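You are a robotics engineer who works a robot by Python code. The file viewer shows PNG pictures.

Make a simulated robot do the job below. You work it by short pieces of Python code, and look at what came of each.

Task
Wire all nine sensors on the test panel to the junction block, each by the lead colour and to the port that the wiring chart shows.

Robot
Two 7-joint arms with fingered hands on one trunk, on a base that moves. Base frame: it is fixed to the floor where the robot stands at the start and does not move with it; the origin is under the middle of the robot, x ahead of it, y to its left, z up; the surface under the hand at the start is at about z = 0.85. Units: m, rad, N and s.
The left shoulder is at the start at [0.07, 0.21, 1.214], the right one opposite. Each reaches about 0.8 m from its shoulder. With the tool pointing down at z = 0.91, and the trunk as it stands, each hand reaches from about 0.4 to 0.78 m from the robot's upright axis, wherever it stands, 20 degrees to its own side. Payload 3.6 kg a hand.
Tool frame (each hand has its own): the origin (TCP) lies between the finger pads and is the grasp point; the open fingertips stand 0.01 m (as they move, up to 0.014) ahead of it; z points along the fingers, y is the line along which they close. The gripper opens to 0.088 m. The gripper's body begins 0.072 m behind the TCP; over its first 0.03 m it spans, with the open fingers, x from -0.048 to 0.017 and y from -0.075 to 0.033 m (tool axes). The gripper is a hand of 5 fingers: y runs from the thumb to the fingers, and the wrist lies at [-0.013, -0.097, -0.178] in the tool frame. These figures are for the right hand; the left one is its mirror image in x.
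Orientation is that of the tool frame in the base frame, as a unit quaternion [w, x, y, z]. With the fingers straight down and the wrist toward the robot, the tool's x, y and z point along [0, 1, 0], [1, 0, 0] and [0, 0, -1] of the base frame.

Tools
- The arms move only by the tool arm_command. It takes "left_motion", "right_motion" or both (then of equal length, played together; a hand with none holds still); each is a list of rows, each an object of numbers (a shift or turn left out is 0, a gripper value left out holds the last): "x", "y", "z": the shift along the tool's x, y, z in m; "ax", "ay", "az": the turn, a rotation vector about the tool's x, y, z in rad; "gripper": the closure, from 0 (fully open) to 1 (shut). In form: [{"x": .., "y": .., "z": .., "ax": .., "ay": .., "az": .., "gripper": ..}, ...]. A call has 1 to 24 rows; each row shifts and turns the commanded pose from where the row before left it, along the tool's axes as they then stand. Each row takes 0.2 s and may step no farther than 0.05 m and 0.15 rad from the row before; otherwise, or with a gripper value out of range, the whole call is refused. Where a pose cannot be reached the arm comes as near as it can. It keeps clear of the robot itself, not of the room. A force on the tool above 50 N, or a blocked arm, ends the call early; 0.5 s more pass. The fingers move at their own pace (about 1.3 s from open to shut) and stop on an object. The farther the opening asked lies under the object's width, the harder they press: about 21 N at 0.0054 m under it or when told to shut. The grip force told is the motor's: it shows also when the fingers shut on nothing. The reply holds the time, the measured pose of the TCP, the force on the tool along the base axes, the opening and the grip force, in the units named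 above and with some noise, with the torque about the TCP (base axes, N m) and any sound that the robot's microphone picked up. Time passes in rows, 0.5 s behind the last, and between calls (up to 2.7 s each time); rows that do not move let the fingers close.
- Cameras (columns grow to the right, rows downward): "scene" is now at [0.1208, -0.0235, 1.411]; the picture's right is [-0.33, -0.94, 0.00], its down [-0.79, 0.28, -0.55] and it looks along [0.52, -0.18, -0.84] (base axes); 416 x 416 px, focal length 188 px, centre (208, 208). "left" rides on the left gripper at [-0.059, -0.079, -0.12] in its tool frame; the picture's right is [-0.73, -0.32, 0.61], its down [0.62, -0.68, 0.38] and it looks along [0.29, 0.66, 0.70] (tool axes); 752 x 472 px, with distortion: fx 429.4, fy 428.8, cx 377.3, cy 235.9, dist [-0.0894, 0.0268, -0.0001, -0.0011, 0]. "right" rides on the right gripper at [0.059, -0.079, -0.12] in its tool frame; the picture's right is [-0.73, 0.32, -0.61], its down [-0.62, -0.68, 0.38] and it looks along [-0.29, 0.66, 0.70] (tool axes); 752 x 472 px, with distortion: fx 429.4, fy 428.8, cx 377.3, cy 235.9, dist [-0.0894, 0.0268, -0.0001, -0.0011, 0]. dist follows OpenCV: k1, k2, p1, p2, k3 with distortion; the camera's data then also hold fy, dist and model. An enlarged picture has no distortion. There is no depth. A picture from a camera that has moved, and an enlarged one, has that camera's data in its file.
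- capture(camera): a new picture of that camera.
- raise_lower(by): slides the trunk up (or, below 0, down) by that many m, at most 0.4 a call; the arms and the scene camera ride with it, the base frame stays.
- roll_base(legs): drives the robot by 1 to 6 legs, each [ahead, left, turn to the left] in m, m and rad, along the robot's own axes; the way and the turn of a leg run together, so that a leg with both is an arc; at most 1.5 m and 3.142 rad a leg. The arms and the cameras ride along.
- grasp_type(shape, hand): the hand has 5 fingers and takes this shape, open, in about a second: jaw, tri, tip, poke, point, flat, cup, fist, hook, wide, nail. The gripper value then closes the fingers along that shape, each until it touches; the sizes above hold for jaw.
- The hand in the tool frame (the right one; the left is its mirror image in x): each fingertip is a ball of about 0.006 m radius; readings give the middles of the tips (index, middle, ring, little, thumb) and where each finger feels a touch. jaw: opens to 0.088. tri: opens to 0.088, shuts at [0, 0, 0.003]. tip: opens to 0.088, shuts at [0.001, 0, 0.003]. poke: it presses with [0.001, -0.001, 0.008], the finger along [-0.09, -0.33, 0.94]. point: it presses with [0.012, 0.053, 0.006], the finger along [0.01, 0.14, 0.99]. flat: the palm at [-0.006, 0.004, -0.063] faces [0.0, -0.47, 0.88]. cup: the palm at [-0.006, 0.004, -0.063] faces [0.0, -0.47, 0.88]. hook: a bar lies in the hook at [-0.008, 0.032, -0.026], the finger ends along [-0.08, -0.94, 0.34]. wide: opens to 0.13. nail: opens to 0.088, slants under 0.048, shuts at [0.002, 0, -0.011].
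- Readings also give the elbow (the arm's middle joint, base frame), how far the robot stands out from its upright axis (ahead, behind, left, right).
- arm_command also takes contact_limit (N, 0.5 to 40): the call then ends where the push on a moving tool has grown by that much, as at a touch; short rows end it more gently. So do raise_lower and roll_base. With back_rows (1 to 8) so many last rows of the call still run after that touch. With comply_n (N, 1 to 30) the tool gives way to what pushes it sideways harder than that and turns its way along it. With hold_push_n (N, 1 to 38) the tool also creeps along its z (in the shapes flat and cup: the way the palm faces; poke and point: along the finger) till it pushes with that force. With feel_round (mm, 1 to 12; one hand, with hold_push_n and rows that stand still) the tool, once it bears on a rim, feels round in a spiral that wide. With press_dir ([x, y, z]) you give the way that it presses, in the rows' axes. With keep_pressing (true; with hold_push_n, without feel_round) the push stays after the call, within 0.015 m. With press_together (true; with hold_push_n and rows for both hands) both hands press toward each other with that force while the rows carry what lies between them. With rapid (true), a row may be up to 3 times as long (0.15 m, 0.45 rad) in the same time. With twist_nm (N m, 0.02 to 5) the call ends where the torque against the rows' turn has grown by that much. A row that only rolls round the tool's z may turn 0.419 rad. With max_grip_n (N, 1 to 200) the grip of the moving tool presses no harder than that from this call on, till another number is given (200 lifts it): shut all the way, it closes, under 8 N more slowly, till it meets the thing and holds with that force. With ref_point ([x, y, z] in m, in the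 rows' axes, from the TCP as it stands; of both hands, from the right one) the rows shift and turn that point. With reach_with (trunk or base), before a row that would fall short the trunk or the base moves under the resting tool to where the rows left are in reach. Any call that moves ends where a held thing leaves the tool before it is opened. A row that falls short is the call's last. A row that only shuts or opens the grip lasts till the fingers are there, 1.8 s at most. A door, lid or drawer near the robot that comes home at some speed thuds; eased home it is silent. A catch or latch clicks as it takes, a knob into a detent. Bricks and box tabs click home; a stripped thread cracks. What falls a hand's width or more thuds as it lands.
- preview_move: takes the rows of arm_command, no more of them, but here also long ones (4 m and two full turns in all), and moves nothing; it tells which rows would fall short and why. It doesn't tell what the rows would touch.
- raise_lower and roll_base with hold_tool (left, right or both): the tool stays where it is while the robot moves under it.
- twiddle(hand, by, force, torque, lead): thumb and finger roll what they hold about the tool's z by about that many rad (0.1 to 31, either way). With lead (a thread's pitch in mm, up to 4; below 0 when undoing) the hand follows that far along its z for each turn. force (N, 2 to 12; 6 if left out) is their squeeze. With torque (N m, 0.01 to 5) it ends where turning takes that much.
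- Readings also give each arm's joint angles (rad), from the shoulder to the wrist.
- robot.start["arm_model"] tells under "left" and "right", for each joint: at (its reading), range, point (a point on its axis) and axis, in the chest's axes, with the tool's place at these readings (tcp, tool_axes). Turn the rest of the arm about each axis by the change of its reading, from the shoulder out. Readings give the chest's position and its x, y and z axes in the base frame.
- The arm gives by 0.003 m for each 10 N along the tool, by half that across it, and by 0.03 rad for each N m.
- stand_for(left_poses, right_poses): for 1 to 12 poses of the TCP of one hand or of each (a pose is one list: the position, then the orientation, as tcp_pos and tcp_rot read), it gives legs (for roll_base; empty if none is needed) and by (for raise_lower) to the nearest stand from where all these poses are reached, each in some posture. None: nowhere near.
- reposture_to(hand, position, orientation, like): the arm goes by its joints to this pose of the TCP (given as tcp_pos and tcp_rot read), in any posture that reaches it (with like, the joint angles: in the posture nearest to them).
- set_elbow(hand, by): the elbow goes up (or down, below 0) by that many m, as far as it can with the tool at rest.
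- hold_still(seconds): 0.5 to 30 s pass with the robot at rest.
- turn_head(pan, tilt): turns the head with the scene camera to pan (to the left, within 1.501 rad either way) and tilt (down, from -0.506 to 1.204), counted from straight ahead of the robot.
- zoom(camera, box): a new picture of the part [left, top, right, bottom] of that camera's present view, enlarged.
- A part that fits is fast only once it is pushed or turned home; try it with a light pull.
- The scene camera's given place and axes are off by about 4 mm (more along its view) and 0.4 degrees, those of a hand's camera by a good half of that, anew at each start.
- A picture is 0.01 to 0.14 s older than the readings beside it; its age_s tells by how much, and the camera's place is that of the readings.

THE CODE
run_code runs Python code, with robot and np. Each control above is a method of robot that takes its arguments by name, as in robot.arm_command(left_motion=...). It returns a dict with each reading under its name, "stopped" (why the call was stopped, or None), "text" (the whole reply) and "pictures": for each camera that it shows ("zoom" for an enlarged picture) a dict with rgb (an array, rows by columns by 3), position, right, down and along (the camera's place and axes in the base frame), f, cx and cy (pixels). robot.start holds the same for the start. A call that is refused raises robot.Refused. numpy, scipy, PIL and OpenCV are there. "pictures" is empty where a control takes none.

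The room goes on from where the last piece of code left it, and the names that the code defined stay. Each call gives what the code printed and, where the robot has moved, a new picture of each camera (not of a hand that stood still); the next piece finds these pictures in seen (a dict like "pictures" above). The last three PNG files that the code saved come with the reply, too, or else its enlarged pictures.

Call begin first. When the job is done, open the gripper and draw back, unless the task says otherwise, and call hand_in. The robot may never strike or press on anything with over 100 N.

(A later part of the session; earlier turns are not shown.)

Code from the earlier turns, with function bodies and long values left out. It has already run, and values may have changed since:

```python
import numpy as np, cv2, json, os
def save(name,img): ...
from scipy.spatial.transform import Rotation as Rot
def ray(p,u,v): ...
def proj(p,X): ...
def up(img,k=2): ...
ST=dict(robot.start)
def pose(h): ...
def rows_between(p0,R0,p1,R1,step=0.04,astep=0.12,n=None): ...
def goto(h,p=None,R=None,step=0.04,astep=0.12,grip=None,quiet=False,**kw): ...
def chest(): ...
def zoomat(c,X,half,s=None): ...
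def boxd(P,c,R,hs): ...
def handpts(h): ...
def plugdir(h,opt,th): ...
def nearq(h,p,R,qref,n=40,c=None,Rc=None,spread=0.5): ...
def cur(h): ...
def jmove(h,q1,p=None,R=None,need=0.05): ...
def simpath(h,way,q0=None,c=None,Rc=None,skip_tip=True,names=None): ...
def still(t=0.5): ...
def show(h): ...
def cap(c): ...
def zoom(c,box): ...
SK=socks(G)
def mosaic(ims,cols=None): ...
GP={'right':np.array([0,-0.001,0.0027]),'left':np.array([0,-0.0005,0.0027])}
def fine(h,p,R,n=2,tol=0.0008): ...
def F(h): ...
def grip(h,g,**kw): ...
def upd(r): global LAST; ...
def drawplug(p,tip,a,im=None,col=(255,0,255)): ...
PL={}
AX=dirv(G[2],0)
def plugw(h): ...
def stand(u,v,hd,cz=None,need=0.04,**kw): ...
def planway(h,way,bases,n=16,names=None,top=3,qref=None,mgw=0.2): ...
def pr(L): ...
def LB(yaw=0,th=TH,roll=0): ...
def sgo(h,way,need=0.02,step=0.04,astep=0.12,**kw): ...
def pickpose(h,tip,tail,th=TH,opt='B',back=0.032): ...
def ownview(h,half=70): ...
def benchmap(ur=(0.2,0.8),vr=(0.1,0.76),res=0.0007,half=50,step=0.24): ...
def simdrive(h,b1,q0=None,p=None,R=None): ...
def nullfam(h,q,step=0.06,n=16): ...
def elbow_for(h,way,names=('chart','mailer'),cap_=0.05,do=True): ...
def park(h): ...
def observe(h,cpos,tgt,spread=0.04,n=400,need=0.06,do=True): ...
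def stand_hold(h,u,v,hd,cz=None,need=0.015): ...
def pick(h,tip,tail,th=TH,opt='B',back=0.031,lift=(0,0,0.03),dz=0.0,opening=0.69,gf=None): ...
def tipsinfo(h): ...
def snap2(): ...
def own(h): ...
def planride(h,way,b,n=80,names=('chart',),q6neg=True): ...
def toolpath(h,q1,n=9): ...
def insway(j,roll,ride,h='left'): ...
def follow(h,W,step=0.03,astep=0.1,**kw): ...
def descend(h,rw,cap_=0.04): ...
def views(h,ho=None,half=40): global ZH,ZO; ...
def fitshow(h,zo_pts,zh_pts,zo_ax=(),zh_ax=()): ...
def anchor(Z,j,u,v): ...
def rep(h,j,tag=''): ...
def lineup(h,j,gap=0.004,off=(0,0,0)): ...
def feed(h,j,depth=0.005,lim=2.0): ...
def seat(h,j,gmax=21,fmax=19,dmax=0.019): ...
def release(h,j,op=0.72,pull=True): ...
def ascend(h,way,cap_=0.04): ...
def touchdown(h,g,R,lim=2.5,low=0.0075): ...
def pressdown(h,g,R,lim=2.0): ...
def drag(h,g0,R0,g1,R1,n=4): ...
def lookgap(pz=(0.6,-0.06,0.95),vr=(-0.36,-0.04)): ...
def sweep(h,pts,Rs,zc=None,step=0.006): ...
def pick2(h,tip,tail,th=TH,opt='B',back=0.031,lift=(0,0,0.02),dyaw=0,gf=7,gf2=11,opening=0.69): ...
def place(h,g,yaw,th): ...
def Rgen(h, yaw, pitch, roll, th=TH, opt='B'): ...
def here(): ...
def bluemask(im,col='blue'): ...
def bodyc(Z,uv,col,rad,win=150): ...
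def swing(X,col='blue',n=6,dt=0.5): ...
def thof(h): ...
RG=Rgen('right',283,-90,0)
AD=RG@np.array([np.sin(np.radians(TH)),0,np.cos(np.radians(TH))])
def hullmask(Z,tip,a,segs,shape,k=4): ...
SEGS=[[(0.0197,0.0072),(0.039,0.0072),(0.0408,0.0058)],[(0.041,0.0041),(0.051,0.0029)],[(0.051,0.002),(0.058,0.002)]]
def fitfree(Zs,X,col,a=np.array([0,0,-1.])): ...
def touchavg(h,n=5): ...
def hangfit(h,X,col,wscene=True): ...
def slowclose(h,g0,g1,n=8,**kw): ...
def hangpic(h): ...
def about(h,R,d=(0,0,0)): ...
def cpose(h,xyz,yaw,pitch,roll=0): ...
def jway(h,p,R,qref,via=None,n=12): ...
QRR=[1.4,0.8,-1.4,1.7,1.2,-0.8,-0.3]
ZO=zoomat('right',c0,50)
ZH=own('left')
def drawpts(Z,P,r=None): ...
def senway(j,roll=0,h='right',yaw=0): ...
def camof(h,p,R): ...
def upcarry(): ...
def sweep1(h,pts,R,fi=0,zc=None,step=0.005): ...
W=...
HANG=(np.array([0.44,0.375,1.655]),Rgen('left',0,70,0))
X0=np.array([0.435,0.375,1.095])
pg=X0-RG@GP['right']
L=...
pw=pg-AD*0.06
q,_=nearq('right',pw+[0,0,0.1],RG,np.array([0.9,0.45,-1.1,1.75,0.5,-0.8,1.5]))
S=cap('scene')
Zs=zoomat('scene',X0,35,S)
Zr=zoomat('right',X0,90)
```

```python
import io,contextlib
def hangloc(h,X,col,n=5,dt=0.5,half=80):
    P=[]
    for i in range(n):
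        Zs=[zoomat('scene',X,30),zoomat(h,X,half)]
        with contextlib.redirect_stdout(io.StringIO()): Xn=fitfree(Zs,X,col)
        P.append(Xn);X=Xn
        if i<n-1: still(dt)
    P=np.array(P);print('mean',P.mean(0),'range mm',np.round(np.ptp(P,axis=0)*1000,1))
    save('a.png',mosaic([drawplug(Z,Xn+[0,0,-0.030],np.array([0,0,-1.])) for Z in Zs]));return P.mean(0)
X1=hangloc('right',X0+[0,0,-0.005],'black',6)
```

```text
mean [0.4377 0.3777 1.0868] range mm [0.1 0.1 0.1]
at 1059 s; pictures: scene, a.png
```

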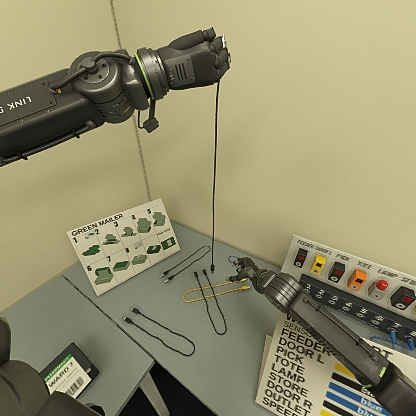

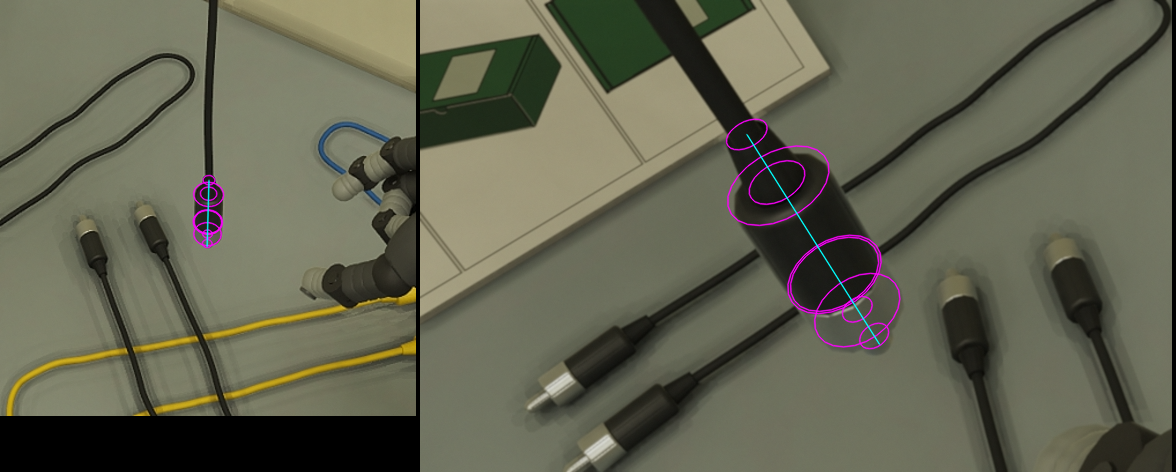

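```python
def approach(h,X,R,ad,back=0.06):
    pg=X+[0,0,0.001]-ad*0.001-R@GP[h]
    sgo(h,[(pg-ad*0.035,R)],need=0.012,step=0.015);goto(h,pg,R,step=0.008,quiet=True);fine(h,pg,R,3,0.0008);still()
    a=R.T@np.array([0,0,-1.]);PL[h]=(GP[h]+a*0.031,a);tipsinfo(h)
    save('a.png',mosaic(hangpic(h)));return pg
pg=approach('right',X1,RG,AD)
```

```text
right at [0.446  0.3421 1.091 ] err 0.0023 0.004 F [ 0.408  -0.1162  0.    ] elbow [ 0.2855 -0.0984  1.1743]
   q [ 0.745  0.302 -1.121  1.639  0.431 -0.733  1.531] clr {'chart': (0.033, 14)}
w 0.0434 gf 0.0 idx [0.4676 0.382  1.0884] th [0.4126 0.3695 1.0897] touch [None, None] F [0.  0.1 0.2]
at 1064 s; pictures: scene, right, a.png
```

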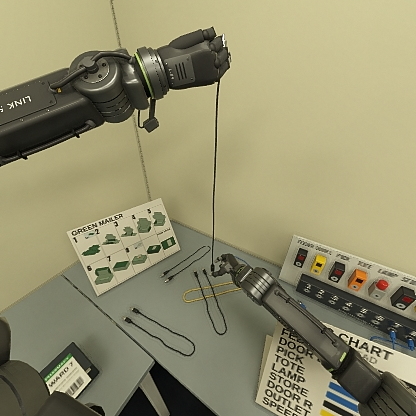

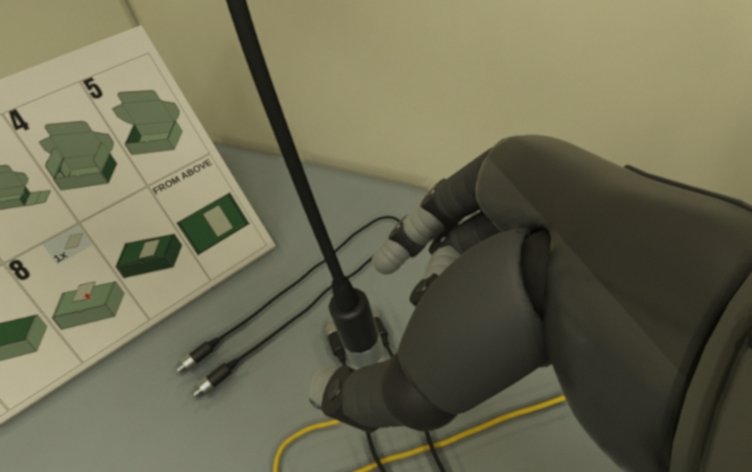

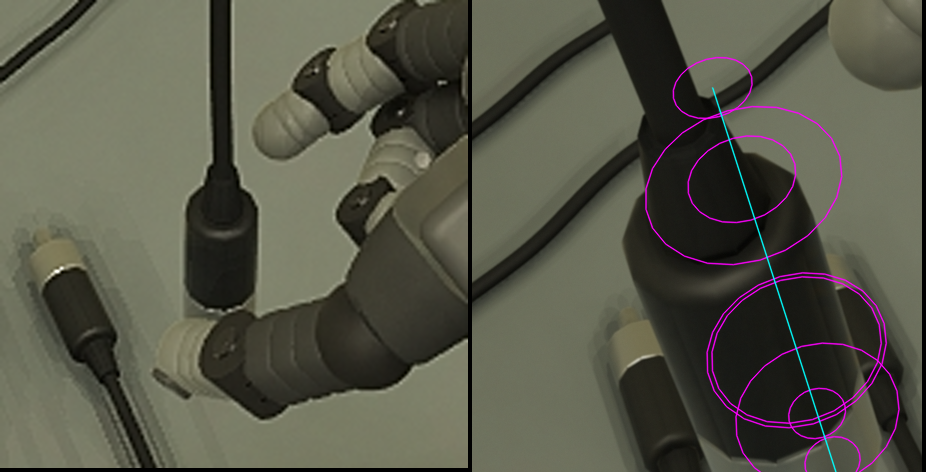

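```python
def camT(h,n=10):
    # mean pose of the hand's camera in its tool frame (with my calibration)
    P=[];A=[]
    for i in range(n):
        still();p,R=pose(h);Z=own(h)
        P.append(R.T@(Z['position']-p));A.append(R.T@np.array([Z['right'],Z['down'],Z['along']]).T)
    return np.mean(P,0),Rot.from_matrix(np.array(A)).mean().as_matrix()
slowclose('right',0.5,0.68,n=5)
CT={h:camT(h,8) for h in('right','left')}
def ownT(h):
    Z=dict(own(h));Z['position']=CT[h][0];Z['right'],Z['down'],Z['along']=CT[h][1].T;return Z
Z=ownT('right');a=PL['right'][1]
print('nominal exit',proj(Z,PL['right'][0]-a*0.051),'base',proj(Z,PL['right'][0]-a*0.041))
Xt=fitfree([Z],GP['right']+a*0.001,'black',a)
print('offset from GP in tool',(Xt-a*0.001-GP['right'])*1000, 'tips mid',np.array(ST['right_fingertips'])[[0,4]].mean(0))
zs=zoomat('scene',X1,35)
save('a.png',mosaic([up(zs['rgb'][130:286,130:286],3),drawplug(Z,Xt+a*0.03,a,drawplug(Z,*PL['right']),(0,255,0))]))
```

```text
nominal exit [391.1543  87.4477] base [420.2407 178.2551]
plug centre [-0.0003 -0.0042  0.005 ] score 322
offset from GP in tool [ 0.4793 -3.1788  1.6345] tips mid [-0.0001 -0.0008  0.0024]
at 1074 s; pictures: scene, right, a.png
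```

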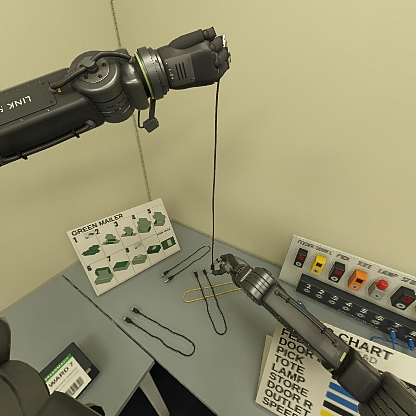

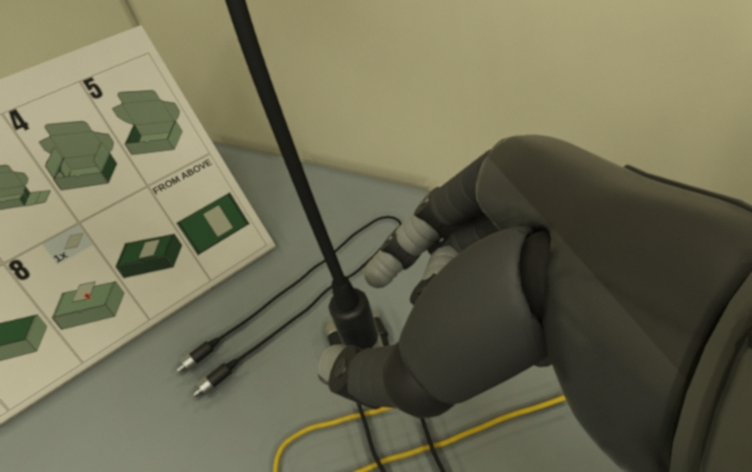

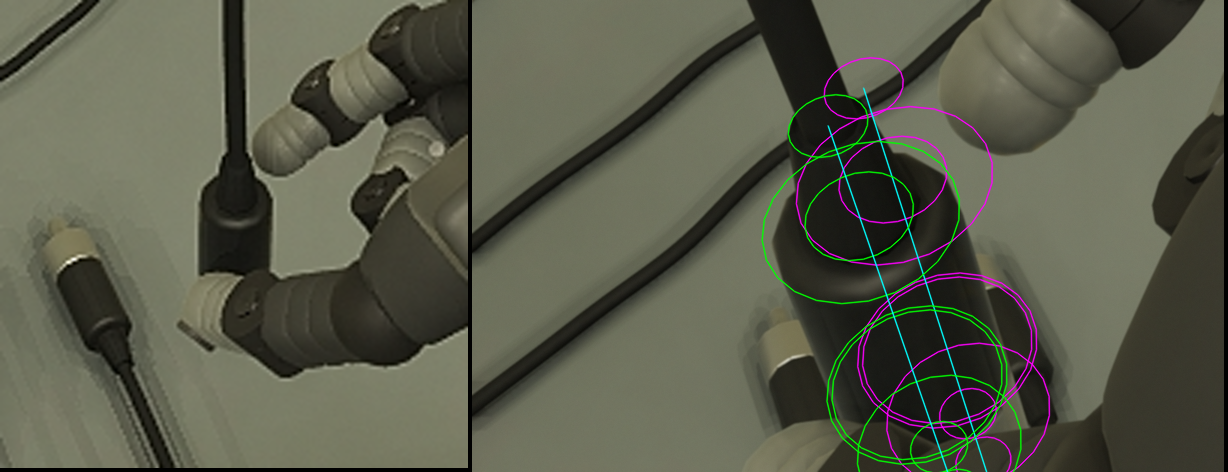

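```python
upd(robot.arm_command(right_motion=[{'y':-0.0013},{'y':-0.0013},{'gripper':0.70},{'gripper':0.73}]));still(1)
Z0=ownT('right')
upd(robot.arm_command(right_motion=[{'gripper':1.0},{},{},{}],max_grip_n=10));still();tipsinfo('right');tipsinfo('left')
Z=ownT('right');save('a.png',mosaic([drawplug(Z0,*PL['right']),drawplug(Z,*PL['right'])]))
```

```text
w 0.0084 gf 10.5 idx [0.4478 0.3785 1.087 ] th [0.4275 0.3728 1.0881] touch [array([0.4459, 0.3782, 1.0876]), array([0.4315, 0.3743, 1.0877])] F [ 0.1  0.1 -0.1]
w 0.0073 gf 7.7 idx [0.4424 0.3664 1.6556] th [0.4408 0.3879 1.6563] touch [array([0.4417, 0.3692, 1.655 ]), array([0.4418, 0.383 , 1.6564])] F [-0.2 -0.1 -0.2]
at 1079 s; pictures: scene, right, a.png
```

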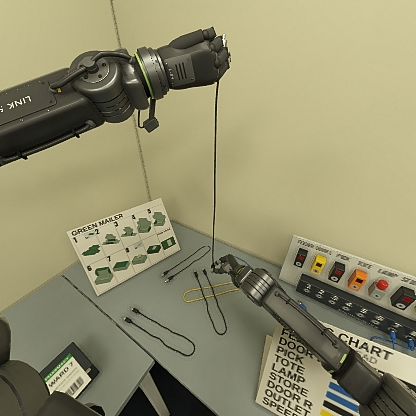

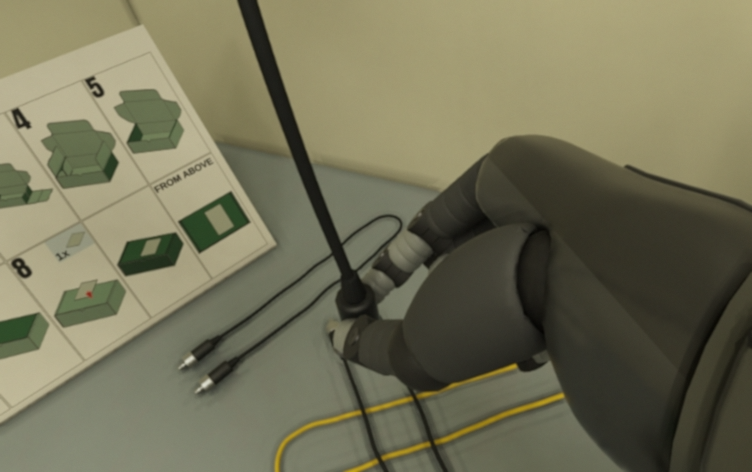

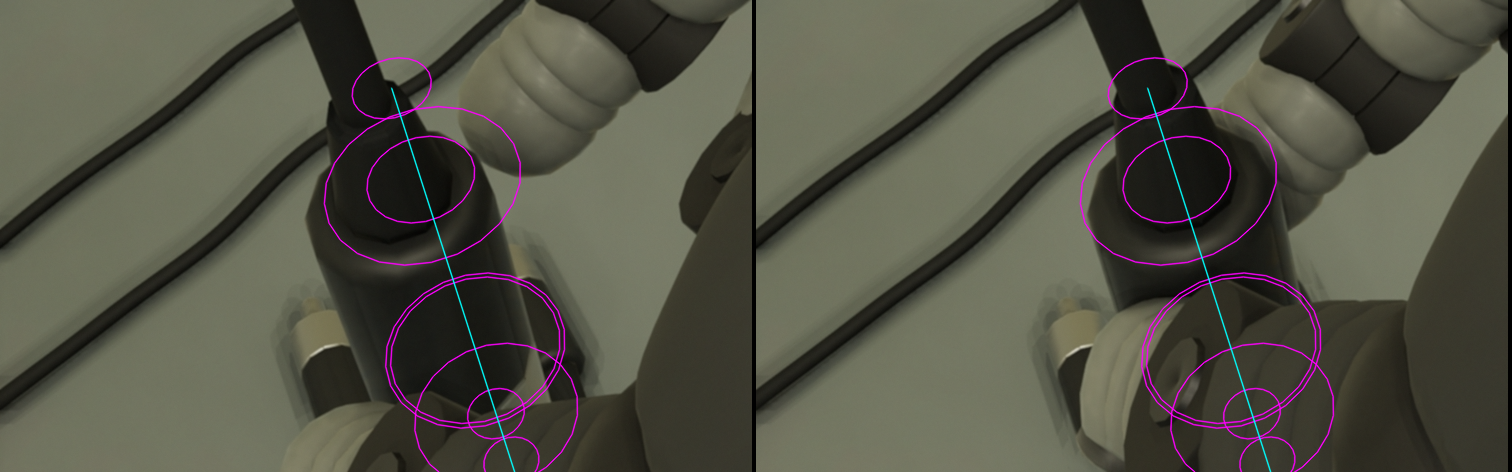

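```python
sgo('left',[(np.array([0.44,0.43,1.52]),Rgen('left',3,55,0))],step=0.02,astep=0.05)
p,R=pose('right');sgo('right',[(p-AD*0.05+[0,0,0.10],R)],step=0.015);tipsinfo('right')
CR=cpose('right',(0.56,-0.13,-0.03),25,15);CL=cpose('left',(0.54,0.16,-0.03),12,25)
W,s,dist=jway('right',*CR,QRR);print(np.round([w[0] for w in W],3)[::2]);print([np.round(w[1]@PL['right'][1],2) for w in W][::2])
```

```text
left at [0.4404 0.4289 1.5184] err 0.0020 0.002 F [-0.4567  0.2036  0.5   ] elbow [-0.01    0.6307  1.4699]
   q [ 2.543  1.274 -2.227  2.056 -0.274  0.11   0.583] clr {}
right at [0.4485 0.3245 1.1904] err 0.0014 0.002 F [ 0.6413 -0.3297 -0.2   ] elbow [ 0.3134 -0.1115  1.2108]
   q [ 0.89   0.361 -1.045  1.834  0.581 -0.96   1.552] clr {}
w 0.0079 gf 9.7 idx [0.4586 0.3289 1.1879] th [0.4388 0.3243 1.1879] touch [array([0.4541, 0.328 , 1.1886]), array([0.4428, 0.3254, 1.1887])] F [ 0.1  0.1 -0.1]
right q1 [ 1.3124  0.9378 -0.9635  1.7799  1.929  -0.9747 -1.6159] sim {'err': np.float64(0.0), 'mg': 0.44, 'cl': {}, 'q': array([ 1.3119,  0.9377, -0.9628,  1.7803,  1.9285, -0.975 , -1.6155]), 'mincl': 0.104} score 0.101 hands 0.35..0.38 zmin 1.19
[[0.455 0.304 1.192]
 [0.471 0.262 1.198]
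 [0.487 0.22  1.215]
 [0.503 0.181 1.242]
 [0.517 0.147 1.28 ]
 [0.527 0.118 1.328]]
[array([ 0.14, -0.1 , -0.99]), array([ 0.42, -0.21, -0.88]), array([ 0.69, -0.16, -0.7 ]), array([ 0.88,  0.01, -0.47]), array([ 0.95,  0.25, -0.2 ]), array([0.87, 0.49, 0.1 ])]
at 1084 s; pictures: scene, right, left
```

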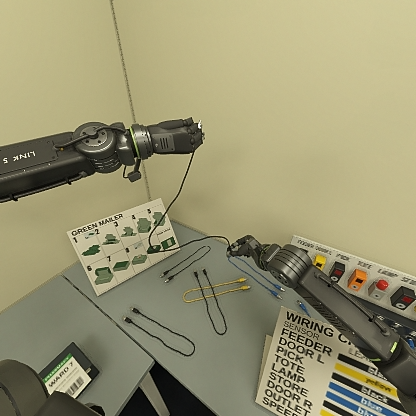

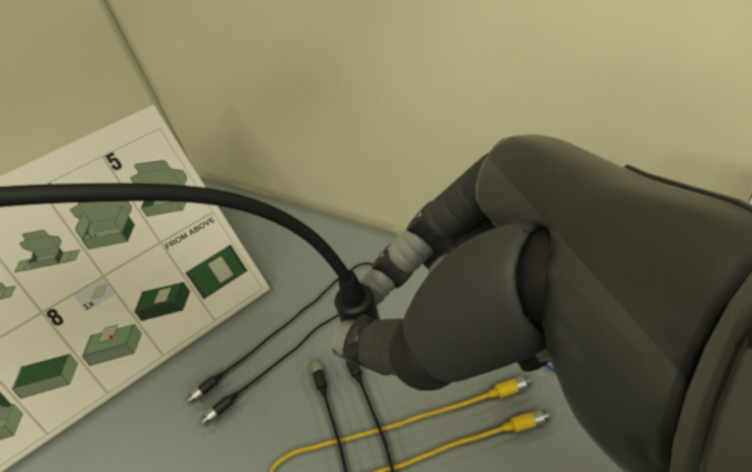

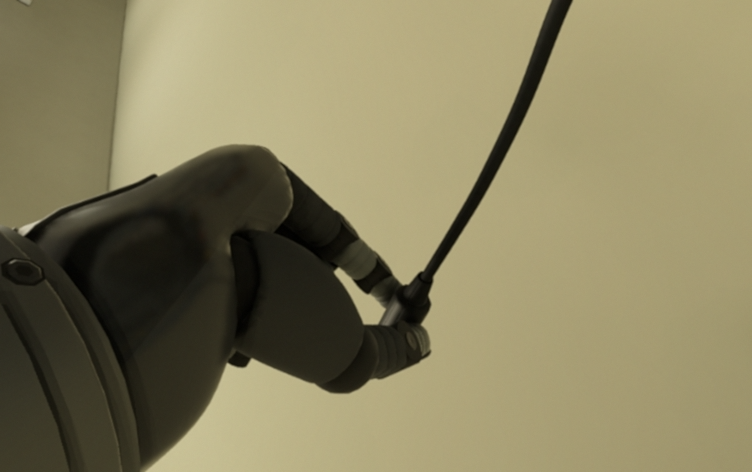

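```python
follow('right',W,step=0.02,astep=0.06);tipsinfo('right')
W2,s,dist=jway('left',*CL,[1.2,1.05,-0.95,2.28,0.8,-0.98,-0.48])
assert s['err']<0.003 and s['q'][5]<0
follow('left',W2,step=0.02,astep=0.06);tipsinfo('left');tipsinfo('right')
save('a.png',mosaic([drawplug(ownT('left'),*PL['left']),drawplug(ownT('right'),*PL['right'])]))
```

```text
right at [0.531  0.1047 1.3539] err 0.0032
   q [ 1.304  0.932 -0.946  1.778  1.929 -0.988 -1.618] clr {}
w 0.0088 gf 9.7 idx [0.5268 0.115  1.3525] th [0.5385 0.0977 1.3527] touch [array([0.5283, 0.1113, 1.3524]), array([0.5368, 0.1022, 1.3517])] F [ 0.1  0.1 -0.1]
left q1 [ 1.2096  1.0464 -0.9435  2.2636  0.8215 -0.9695 -0.4887] sim {'err': np.float64(0.0002), 'mg': 0.07, 'cl': {}, 'q': array([ 2.539 ,  0.9175, -2.4914,  2.2638,  0.4297, -0.4942,  0.4195]), 'mincl': 0.29} score 0.211 hands 0.29..0.37 zmin 1.36
left at [0.4467 0.3847 1.354 ] err 0.0021
   q [ 2.299  1.065 -2.183  2.285  0.632 -0.607  0.084] clr {}
w 0.0072 gf 7.2 idx [0.4522 0.3783 1.3511] th [0.4442 0.3973 1.3522] touch [array([0.4513, 0.3817, 1.3513]), array([0.4456, 0.393 , 1.3513])] F [-0.2 -0.1 -0.2]
w 0.0088 gf 9.9 idx [0.5267 0.1145 1.353 ] th [0.5384 0.0972 1.3532] touch [array([0.5285, 0.1111, 1.3528]), array([0.536 , 0.1016, 1.3524])] F [ 0.1  0.1 -0.1]
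at 1101 s; pictures: scene, right, left, a.png
```

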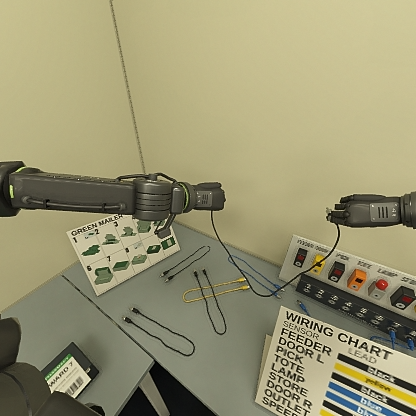

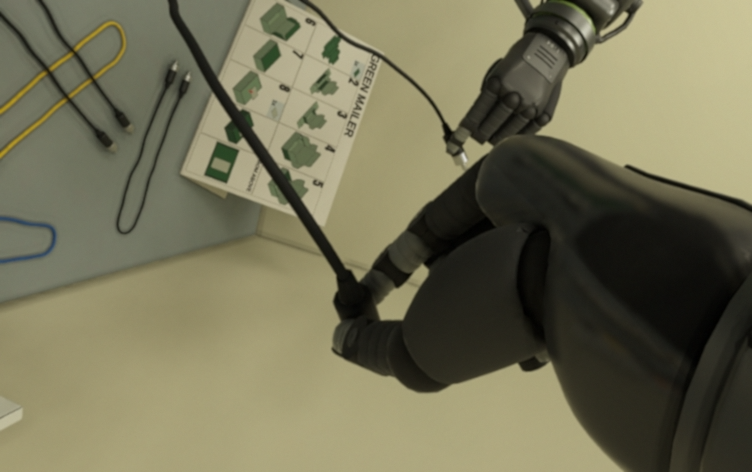

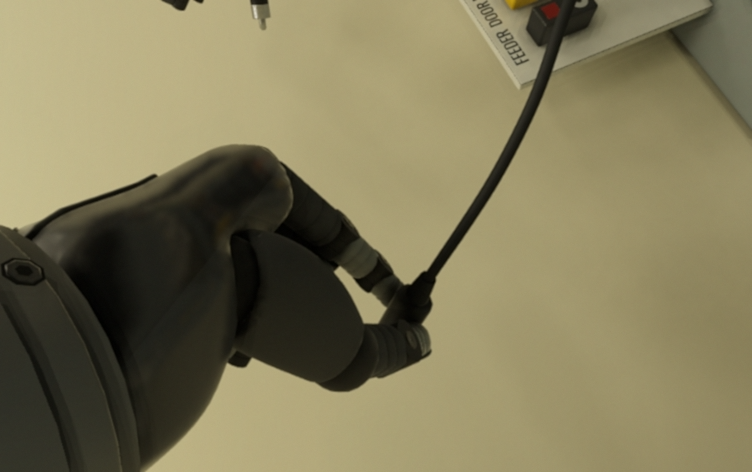

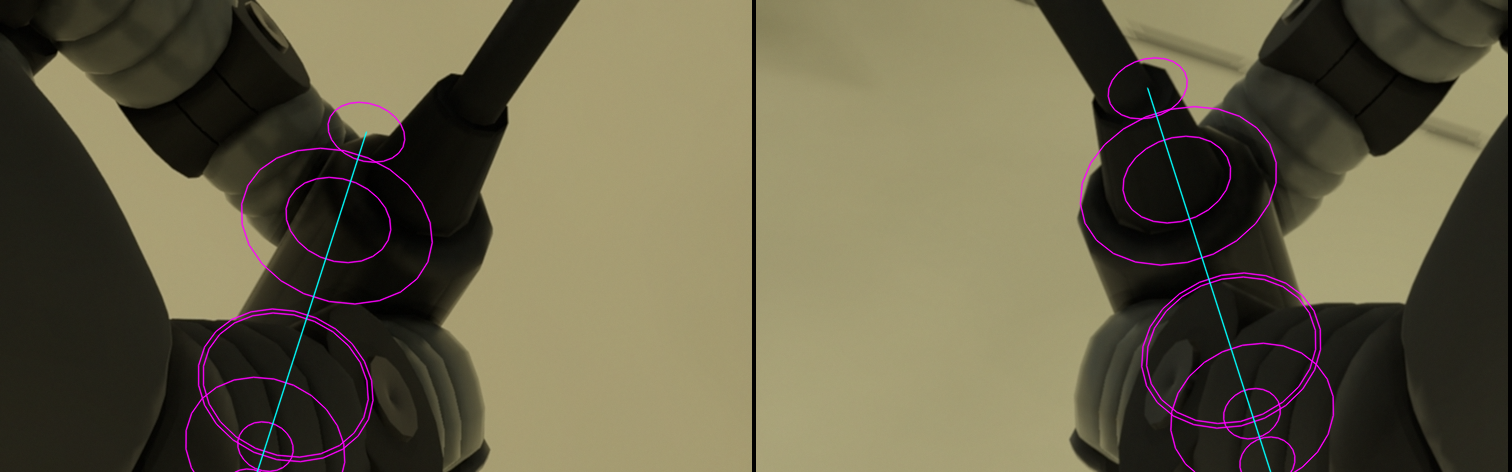

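```python
SEATED={17:'yellow',16:'blue',15:'blue',8:'blue',6:'yellow'}
def plugclr(h,way=None):
    c,Rc=chest();out={};poses=way or [pose(h)]
    L,r=handpts(h)
    for p,R in poses:
        P=p+L@R.T
        for j in SEATED:
            d=(boxd(P,SK[j]-AX*0.022,np.eye(3),np.array([0.022,0.0,0.0]))-r-0.0075);
            if d.min()<0.03 and d.min()<out.get(j,(9,))[0]: out[j]=(round(float(d.min()),3),int(d.argmin()))
    return out
PL['left']=(GP['left']+plugdir('left','B',25)*0.031,plugdir('left','B',25))
stand(0.115,-0.04,-25,None);upd(robot.turn_head(pan=0.15,tilt=0.7))
sgo('left',[(np.array([0.61,-0.12,1.32]),Rgen('left',-13,15,0))],step=0.02,astep=0.06)
upd(robot.raise_lower(by=float(1.335-chest()[0][2])));print(here())
wayR=senway(7,-10);print(plugclr('right',wayR))
W,s,dist=jway('right',*wayR[-1],[1.1,0.62,-1.1,1.7,1.4,-1.0,-1.4]);assert s['mincl']>0.04
follow('right',W,step=0.02,astep=0.06);tipsinfo('left');tipsinfo('right')
```

```text
base [  0.1094  -0.0393 -24.6434] chest [ 0.1203 -0.0378  1.3852]
stand [  0.1094  -0.0393 -24.6434] 1.3852 clear (0.071, 'wall')
left at [ 0.6124 -0.1193  1.3193] err 0.0026 0.006 F [ 0.0486 -0.0874  0.    ] elbow [0.5021 0.2967 1.4878]
   q [ 2.281  1.035 -2.154  2.433  0.737 -0.723  0.182] clr {}
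(np.float64(0.10944655438731087), np.float64(-0.03933779013550973), np.float64(-24.643441183271214), np.float64(1.3338))
{8: (0.023, 3), 6: (0.015, 2)}
right q1 [ 1.0698  0.6375 -1.1157  1.7231  1.3867 -0.9942 -1.3785] sim {'err': np.float64(0.0), 'mg': 0.43, 'cl': {}, 'q': array([ 1.1992,  0.6767, -1.2944,  1.7229,  1.4682, -0.8804, -1.3584]), 'mincl': 0.068} score 0.068 hands 0.24..0.26 zmin 1.10
right at [ 0.6043 -0.3093  1.1056] err 0.0022
   q [ 1.173  0.682 -1.262  1.744  1.445 -0.895 -1.351] clr {'sens': (0.07, 16)}
w 0.0076 gf 7.0 idx [ 0.613  -0.1285  1.2665] th [ 0.6175 -0.1074  1.2678] touch [array([ 0.6133, -0.1259,  1.267 ]), array([ 0.617 , -0.1128,  1.2676])] F [-0.2 -0.1 -0.2]
w 0.0082 gf 10.2 idx [ 0.6068 -0.2991  1.1017] th [ 0.6056 -0.319   1.105 ] touch [array([ 0.6053, -0.3031,  1.1013]), array([ 0.6062, -0.3159,  1.1034])] F [ 0.1  0.1 -0.1]
at 1111 s; pictures: scene, right, left
```

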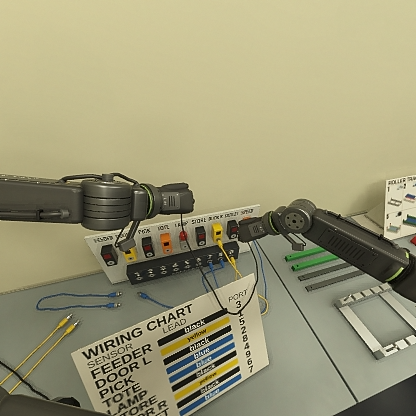

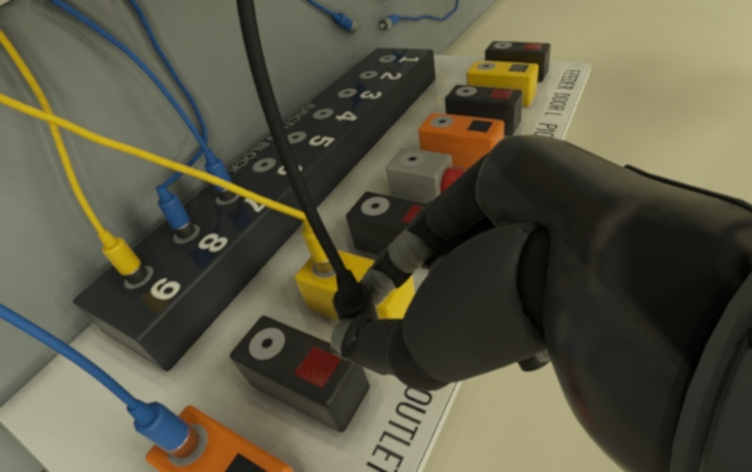

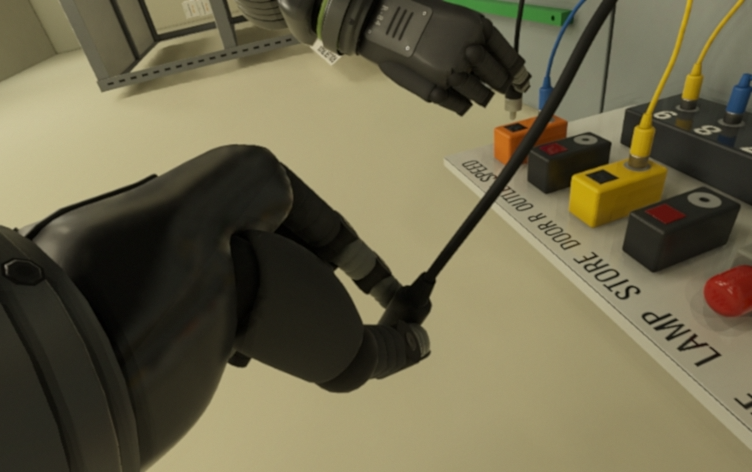

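```python
S=cap('scene');Z=zoom('scene',[170,215,280,325]);Zl=cap('left');Zr=cap('right')
save('a.png',up(Z['rgb'],2))
for px in[(222,316),(200,290),(255,285)]:
    o,d=ray(S,*px);print(px,[np.round(o+d*(z-o[2])/d[2],3) for z in(1.05,1.1,1.15)])
```

```text
(222, 316) [array([ 0.415, -0.169,  1.05 ]), array([ 0.398, -0.16 ,  1.1  ]), array([ 0.381, -0.151,  1.15 ])]
(200, 290) [array([ 0.495, -0.132,  1.05 ]), array([ 0.47 , -0.127,  1.1  ]), array([ 0.445, -0.122,  1.15 ])]
(255, 285) [array([ 0.466, -0.287,  1.05 ]), array([ 0.444, -0.266,  1.1  ]), array([ 0.422, -0.246,  1.15 ])]
at 1111 s; pictures: a.png
```

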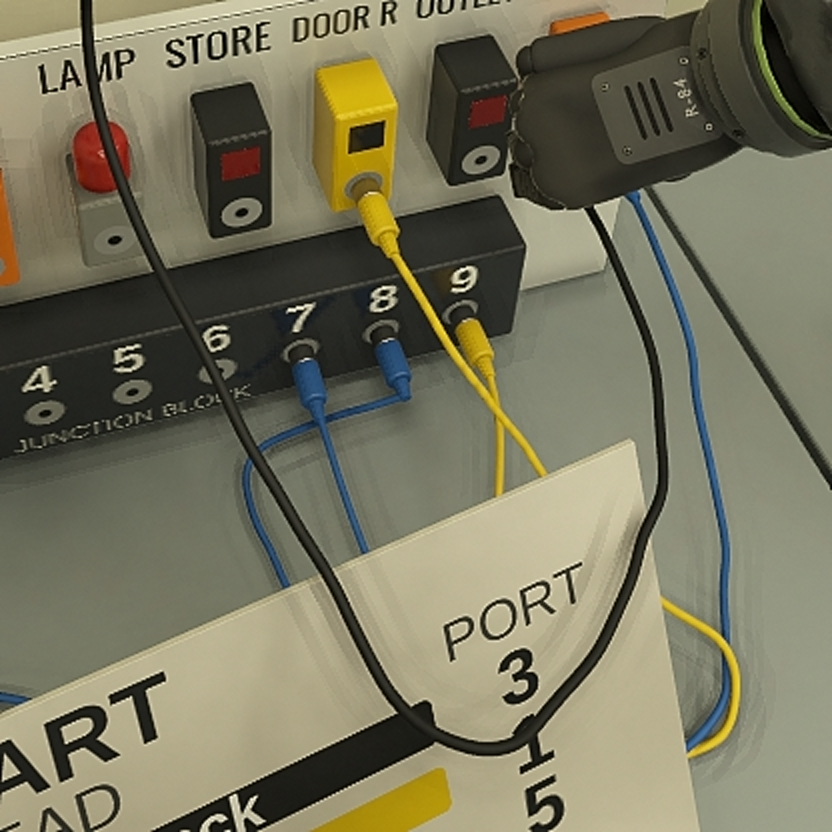

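```python
def both(Wl,Wr,step=0.02,astep=0.06):
    # move both hands together along their way points (same number of points)
    pl,Rl=pose('left');pr2,Rr2=pose('right');rl=[];rr=[]
    for (a,A),(b,B) in zip(Wl,Wr):
        n=max(len(rows_between(pl,Rl,np.array(a,float),A,step,astep)),len(rows_between(pr2,Rr2,np.array(b,float),B,step,astep)))
        rl+=rows_between(pl,Rl,np.array(a,float),A,n=n);rr+=rows_between(pr2,Rr2,np.array(b,float),B,n=n)
        pl,Rl,pr2,Rr2=np.array(a,float),A,np.array(b,float),B
    for h,Wh in(('left',Wl),('right',Wr)):
        s=simpath(h,Wh,skip_tip=False)
        if s['err']>0.004 or s['mincl']<0.025: raise RuntimeError('%s %s'%(h,s))
    for i in range(0,len(rl),24):
        r=upd(robot.arm_command(left_motion=rl[i:i+24],right_motion=rr[i:i+24]))
        if r['stopped']: raise RuntimeError(r['stopped'])
    for h in('left','right'): print(h,pose(h)[0],end=' ');show(h)
both([(np.array([0.66,-0.10,1.36]),Rgen('left',0,40,0))],[(np.array([0.66,-0.33,1.35]),Rgen('right',0,30,-10))])
still(3);tipsinfo('left');tipsinfo('right')
```

```text
left [ 0.6583 -0.0983  1.3619]    q [ 2.33   0.998 -2.1    2.443  0.401 -1.065  0.264] clr {}
right [ 0.6606 -0.3296  1.35  ]    q [ 1.421  0.675 -1.038  1.724  1.48  -0.812 -1.454] clr {}
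w 0.0073 gf 7.3 idx [ 0.6614 -0.1064  1.3596] th [ 0.6605 -0.0851  1.3616] touch [array([ 0.6615, -0.104 ,  1.3604]), array([ 0.6616, -0.0901,  1.361 ])] F [-0.1 -0.1 -0.2]
w 0.0085 gf 10.0 idx [ 0.6647 -0.3196  1.3476] th [ 0.6623 -0.3396  1.3515] touch [array([ 0.6635, -0.3245,  1.3474]), array([ 0.6635, -0.3358,  1.3512])] F [ 0.1 -0.1 -0.1]
at 1118 s; pictures: scene, right, left
```

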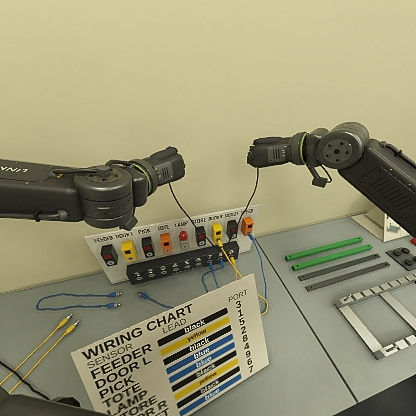

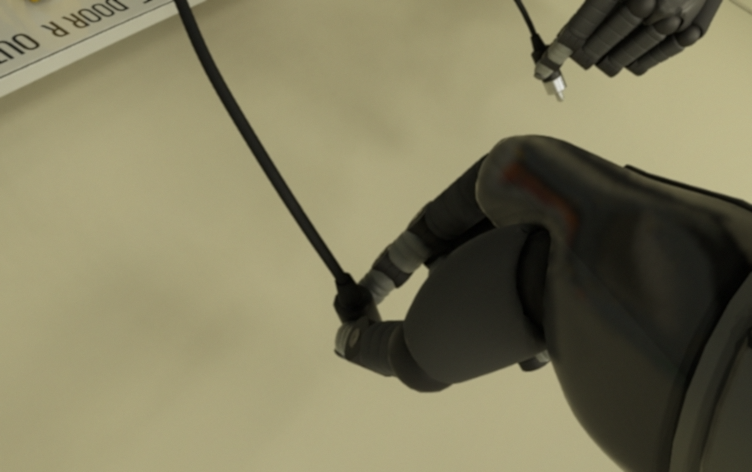

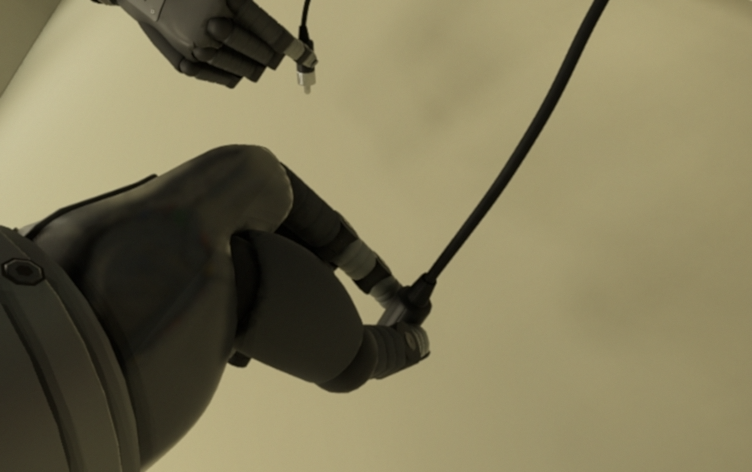

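```python
both([(np.array([0.645,-0.11,1.25]),Rgen('left',0,28,0))],[(np.array([0.645,-0.32,1.23]),Rgen('right',0,25,-10))],step=0.015)
still(1);Z1=zoom('scene',[150,170,300,320])
both([(np.array([0.63,-0.13,1.18]),Rgen('left',0,10,0))],[(np.array([0.625,-0.31,1.14]),Rgen('right',0,8,-10))],step=0.015)
still(1);Z2=zoom('scene',[150,170,300,320]);save('a.png',mosaic([Z1['rgb'],Z2['rgb']]))
```

```text
left [ 0.646  -0.1111  1.2493]    q [ 2.087  0.925 -2.155  2.452  0.258 -1.112  0.463] clr {}
right [ 0.6451 -0.3209  1.2264]    q [ 1.223  0.733 -1.14   1.831  1.335 -0.684 -1.403] clr {}
left [ 0.6302 -0.1298  1.1796]    q [ 1.979  0.871 -2.142  2.36   0.422 -0.962  0.557] clr {}
right [ 0.624  -0.3104  1.141 ]    q [ 1.187  0.686 -1.22   1.765  1.398 -0.833 -1.363] clr {}
at 1124 s; pictures: scene, right, left, a.png
```

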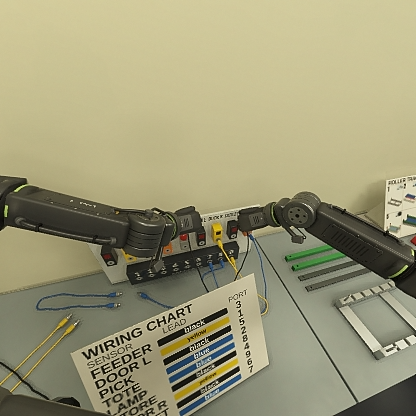

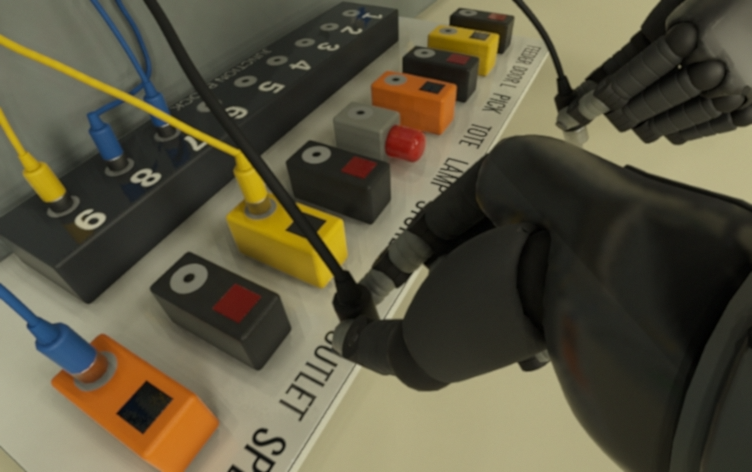

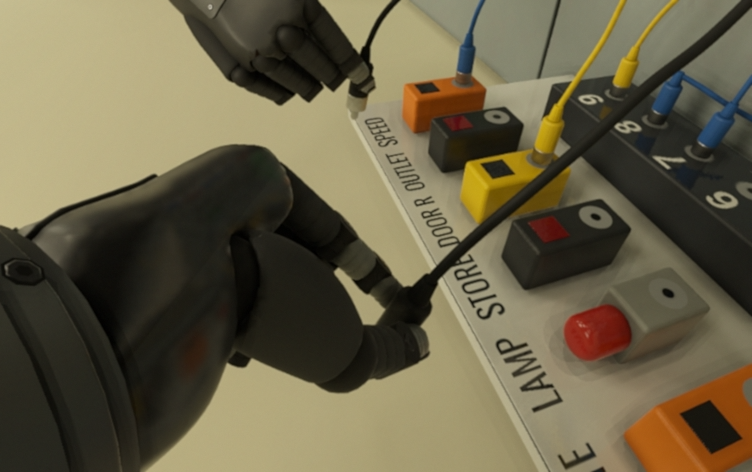

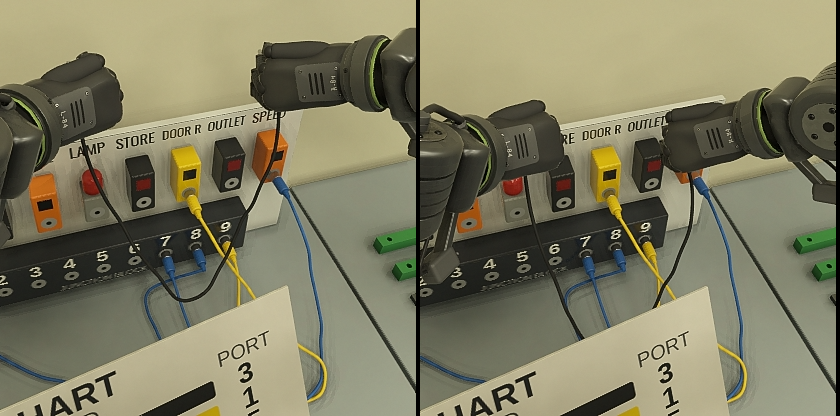

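```python
PLO=(np.array([0.615,-0.14,1.12]),LB(0,40,0));print(proj(camof('left',*PLO),SK[7]))
elbow_for('left',[PLO]);sgo('left',[PLO],step=0.02,astep=0.06)
elbow_for('right',wayR[::-1]);sgo('right',[(wayR[1][0]+[-0.005,0,0.04],wayR[1][1]),wayR[1]],step=0.012,astep=0.06);still(1);tipsinfo('right');tipsinfo('left')
views('right',half=30)
```

```text
[415.1119 169.2265]
elbow: now d 0.052 mg 0.19 ok True; best dz 0.000 d 0.052 mg 0.19 ok True
left at [ 0.6153 -0.1384  1.1214] err 0.0021 0.003 F [ 0.1459 -0.2621  0.5   ] elbow [0.5508 0.223  1.3843]
   q [ 1.859  0.82  -2.159  2.288  0.429 -0.88   0.634] clr {'chart': (0.053, 31), 'sens': (0.068, 16)}
elbow: now d 0.071 mg 0.51 ok True; best dz 0.000 d 0.071 mg 0.51 ok True
right at [ 0.6288 -0.306   1.0661] err 0.0041 0.005 F [-0.6413  0.3297  0.7   ] elbow [ 0.2527 -0.499   1.2313]
right at [ 0.6285 -0.3094  1.0267] err 0.0023 0.005 F [-0.4954  0.0676 -1.3   ] elbow [ 0.2508 -0.4868  1.2109]
   q [ 1.07   0.581 -1.306  1.536  1.443 -0.787 -1.515] clr {'sens': (0.038, 24)}
w 0.0084 gf 9.7 idx [ 0.6311 -0.2992  1.0229] th [ 0.6312 -0.3194  1.0264] touch [array([ 0.6299, -0.3025,  1.0234]), array([ 0.6304, -0.3155,  1.0255])] F [ 0.5 -0.1 -0.1]
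w 0.0049 gf 7.1 idx [ 0.6162 -0.1471  1.116 ] th [ 0.6165 -0.1261  1.117 ] touch [array([ 0.6163, -0.1439,  1.1156]), array([ 0.6169, -0.1308,  1.1173])] F [-0.1 -0.2 -0.3]
pred ZO tip [352.4494 321.1309] collar [380.4673 210.5841] ZH exit [1179.2696  115.1403] base [1207.1987  204.6974]
at 1129 s; pictures: scene, right, left, a.png
```

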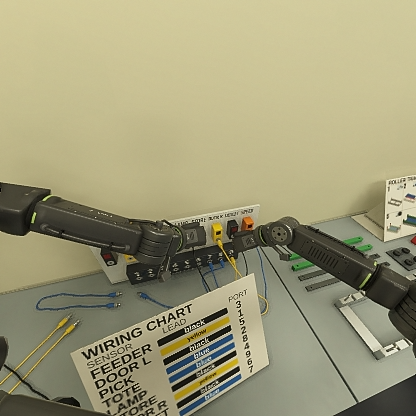

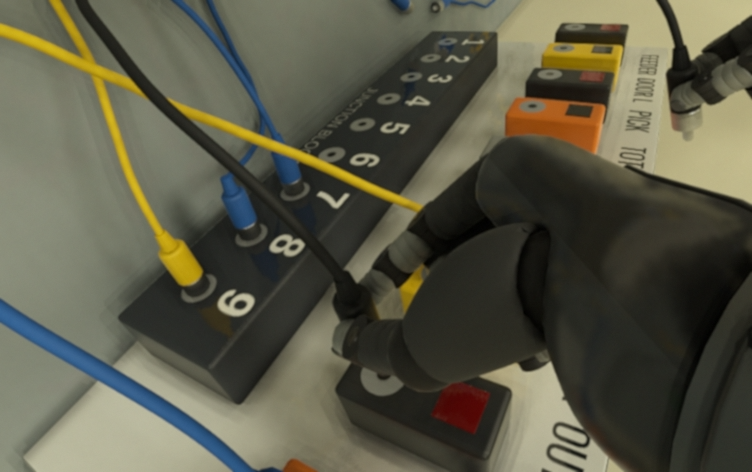

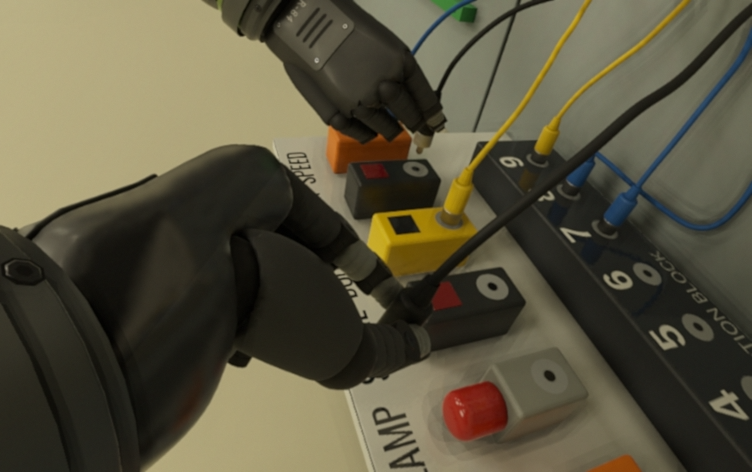

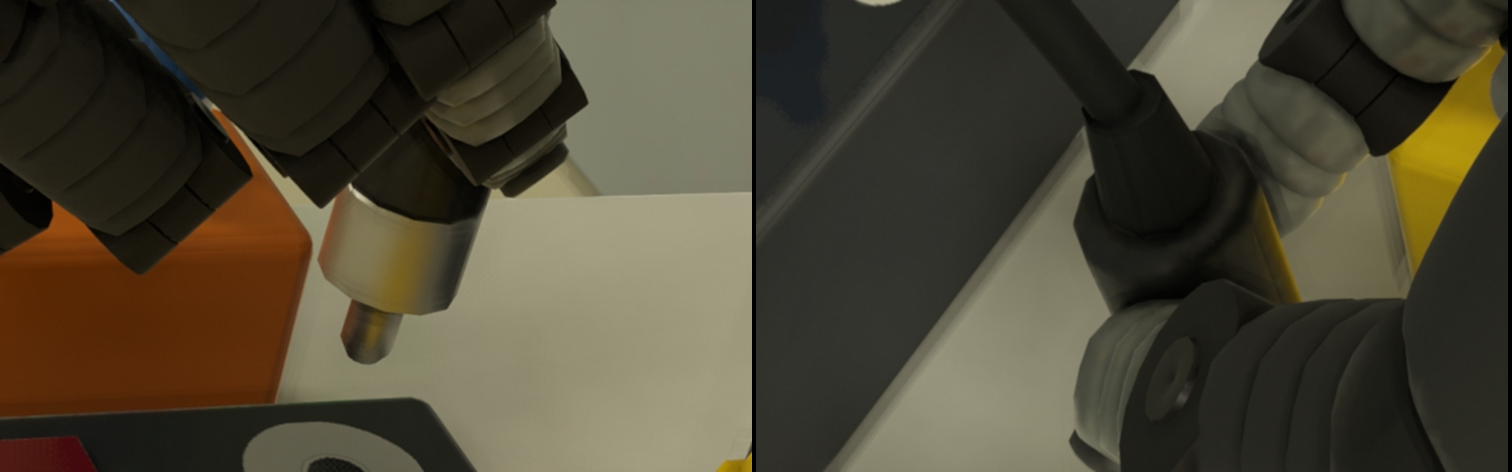

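```python
def settle(h,n=4):
    key=[k for k in ST if k.startswith(h) and k.endswith('pos')][0];P=[]
    for i in range(n): still();P.append(np.array(ST[key],float))
    ST[key]=np.mean(P,0).tolist();return key
def ownW(h):
    Z=ownT(h);p,R=pose(h)
    for k in('right','down','along'): Z[k]=R@Z[k]
    Z['position']=p+R@Z['position'];return Z
def views(h,ho=None,half=35):
    global ZO,ZH
    o=ho or ('right' if h=='left' else 'left');settle(h);tip,a=plugw(h)
    ZO=zoomat(o,tip-a*0.003,half);ZH=ownW(h)
    save('a.png',mosaic([ZO['rgb'],ZH['rgb']]));print('pred ZO tip',proj(ZO,tip-a*0.0025),'collar',proj(ZO,tip-a*0.010),'ZH exit',proj(ZH,tip-a*0.051)+[756,0],'base',proj(ZH,tip-a*0.041)+[756,0])
views('right',half=32)
```

```text
pred ZO tip [372.3107 242.2229] collar [387.959  180.4815] ZH exit [1147.1543   87.4477] base [1176.2407  178.2551]
at 1131 s; pictures: scene, a.png
```

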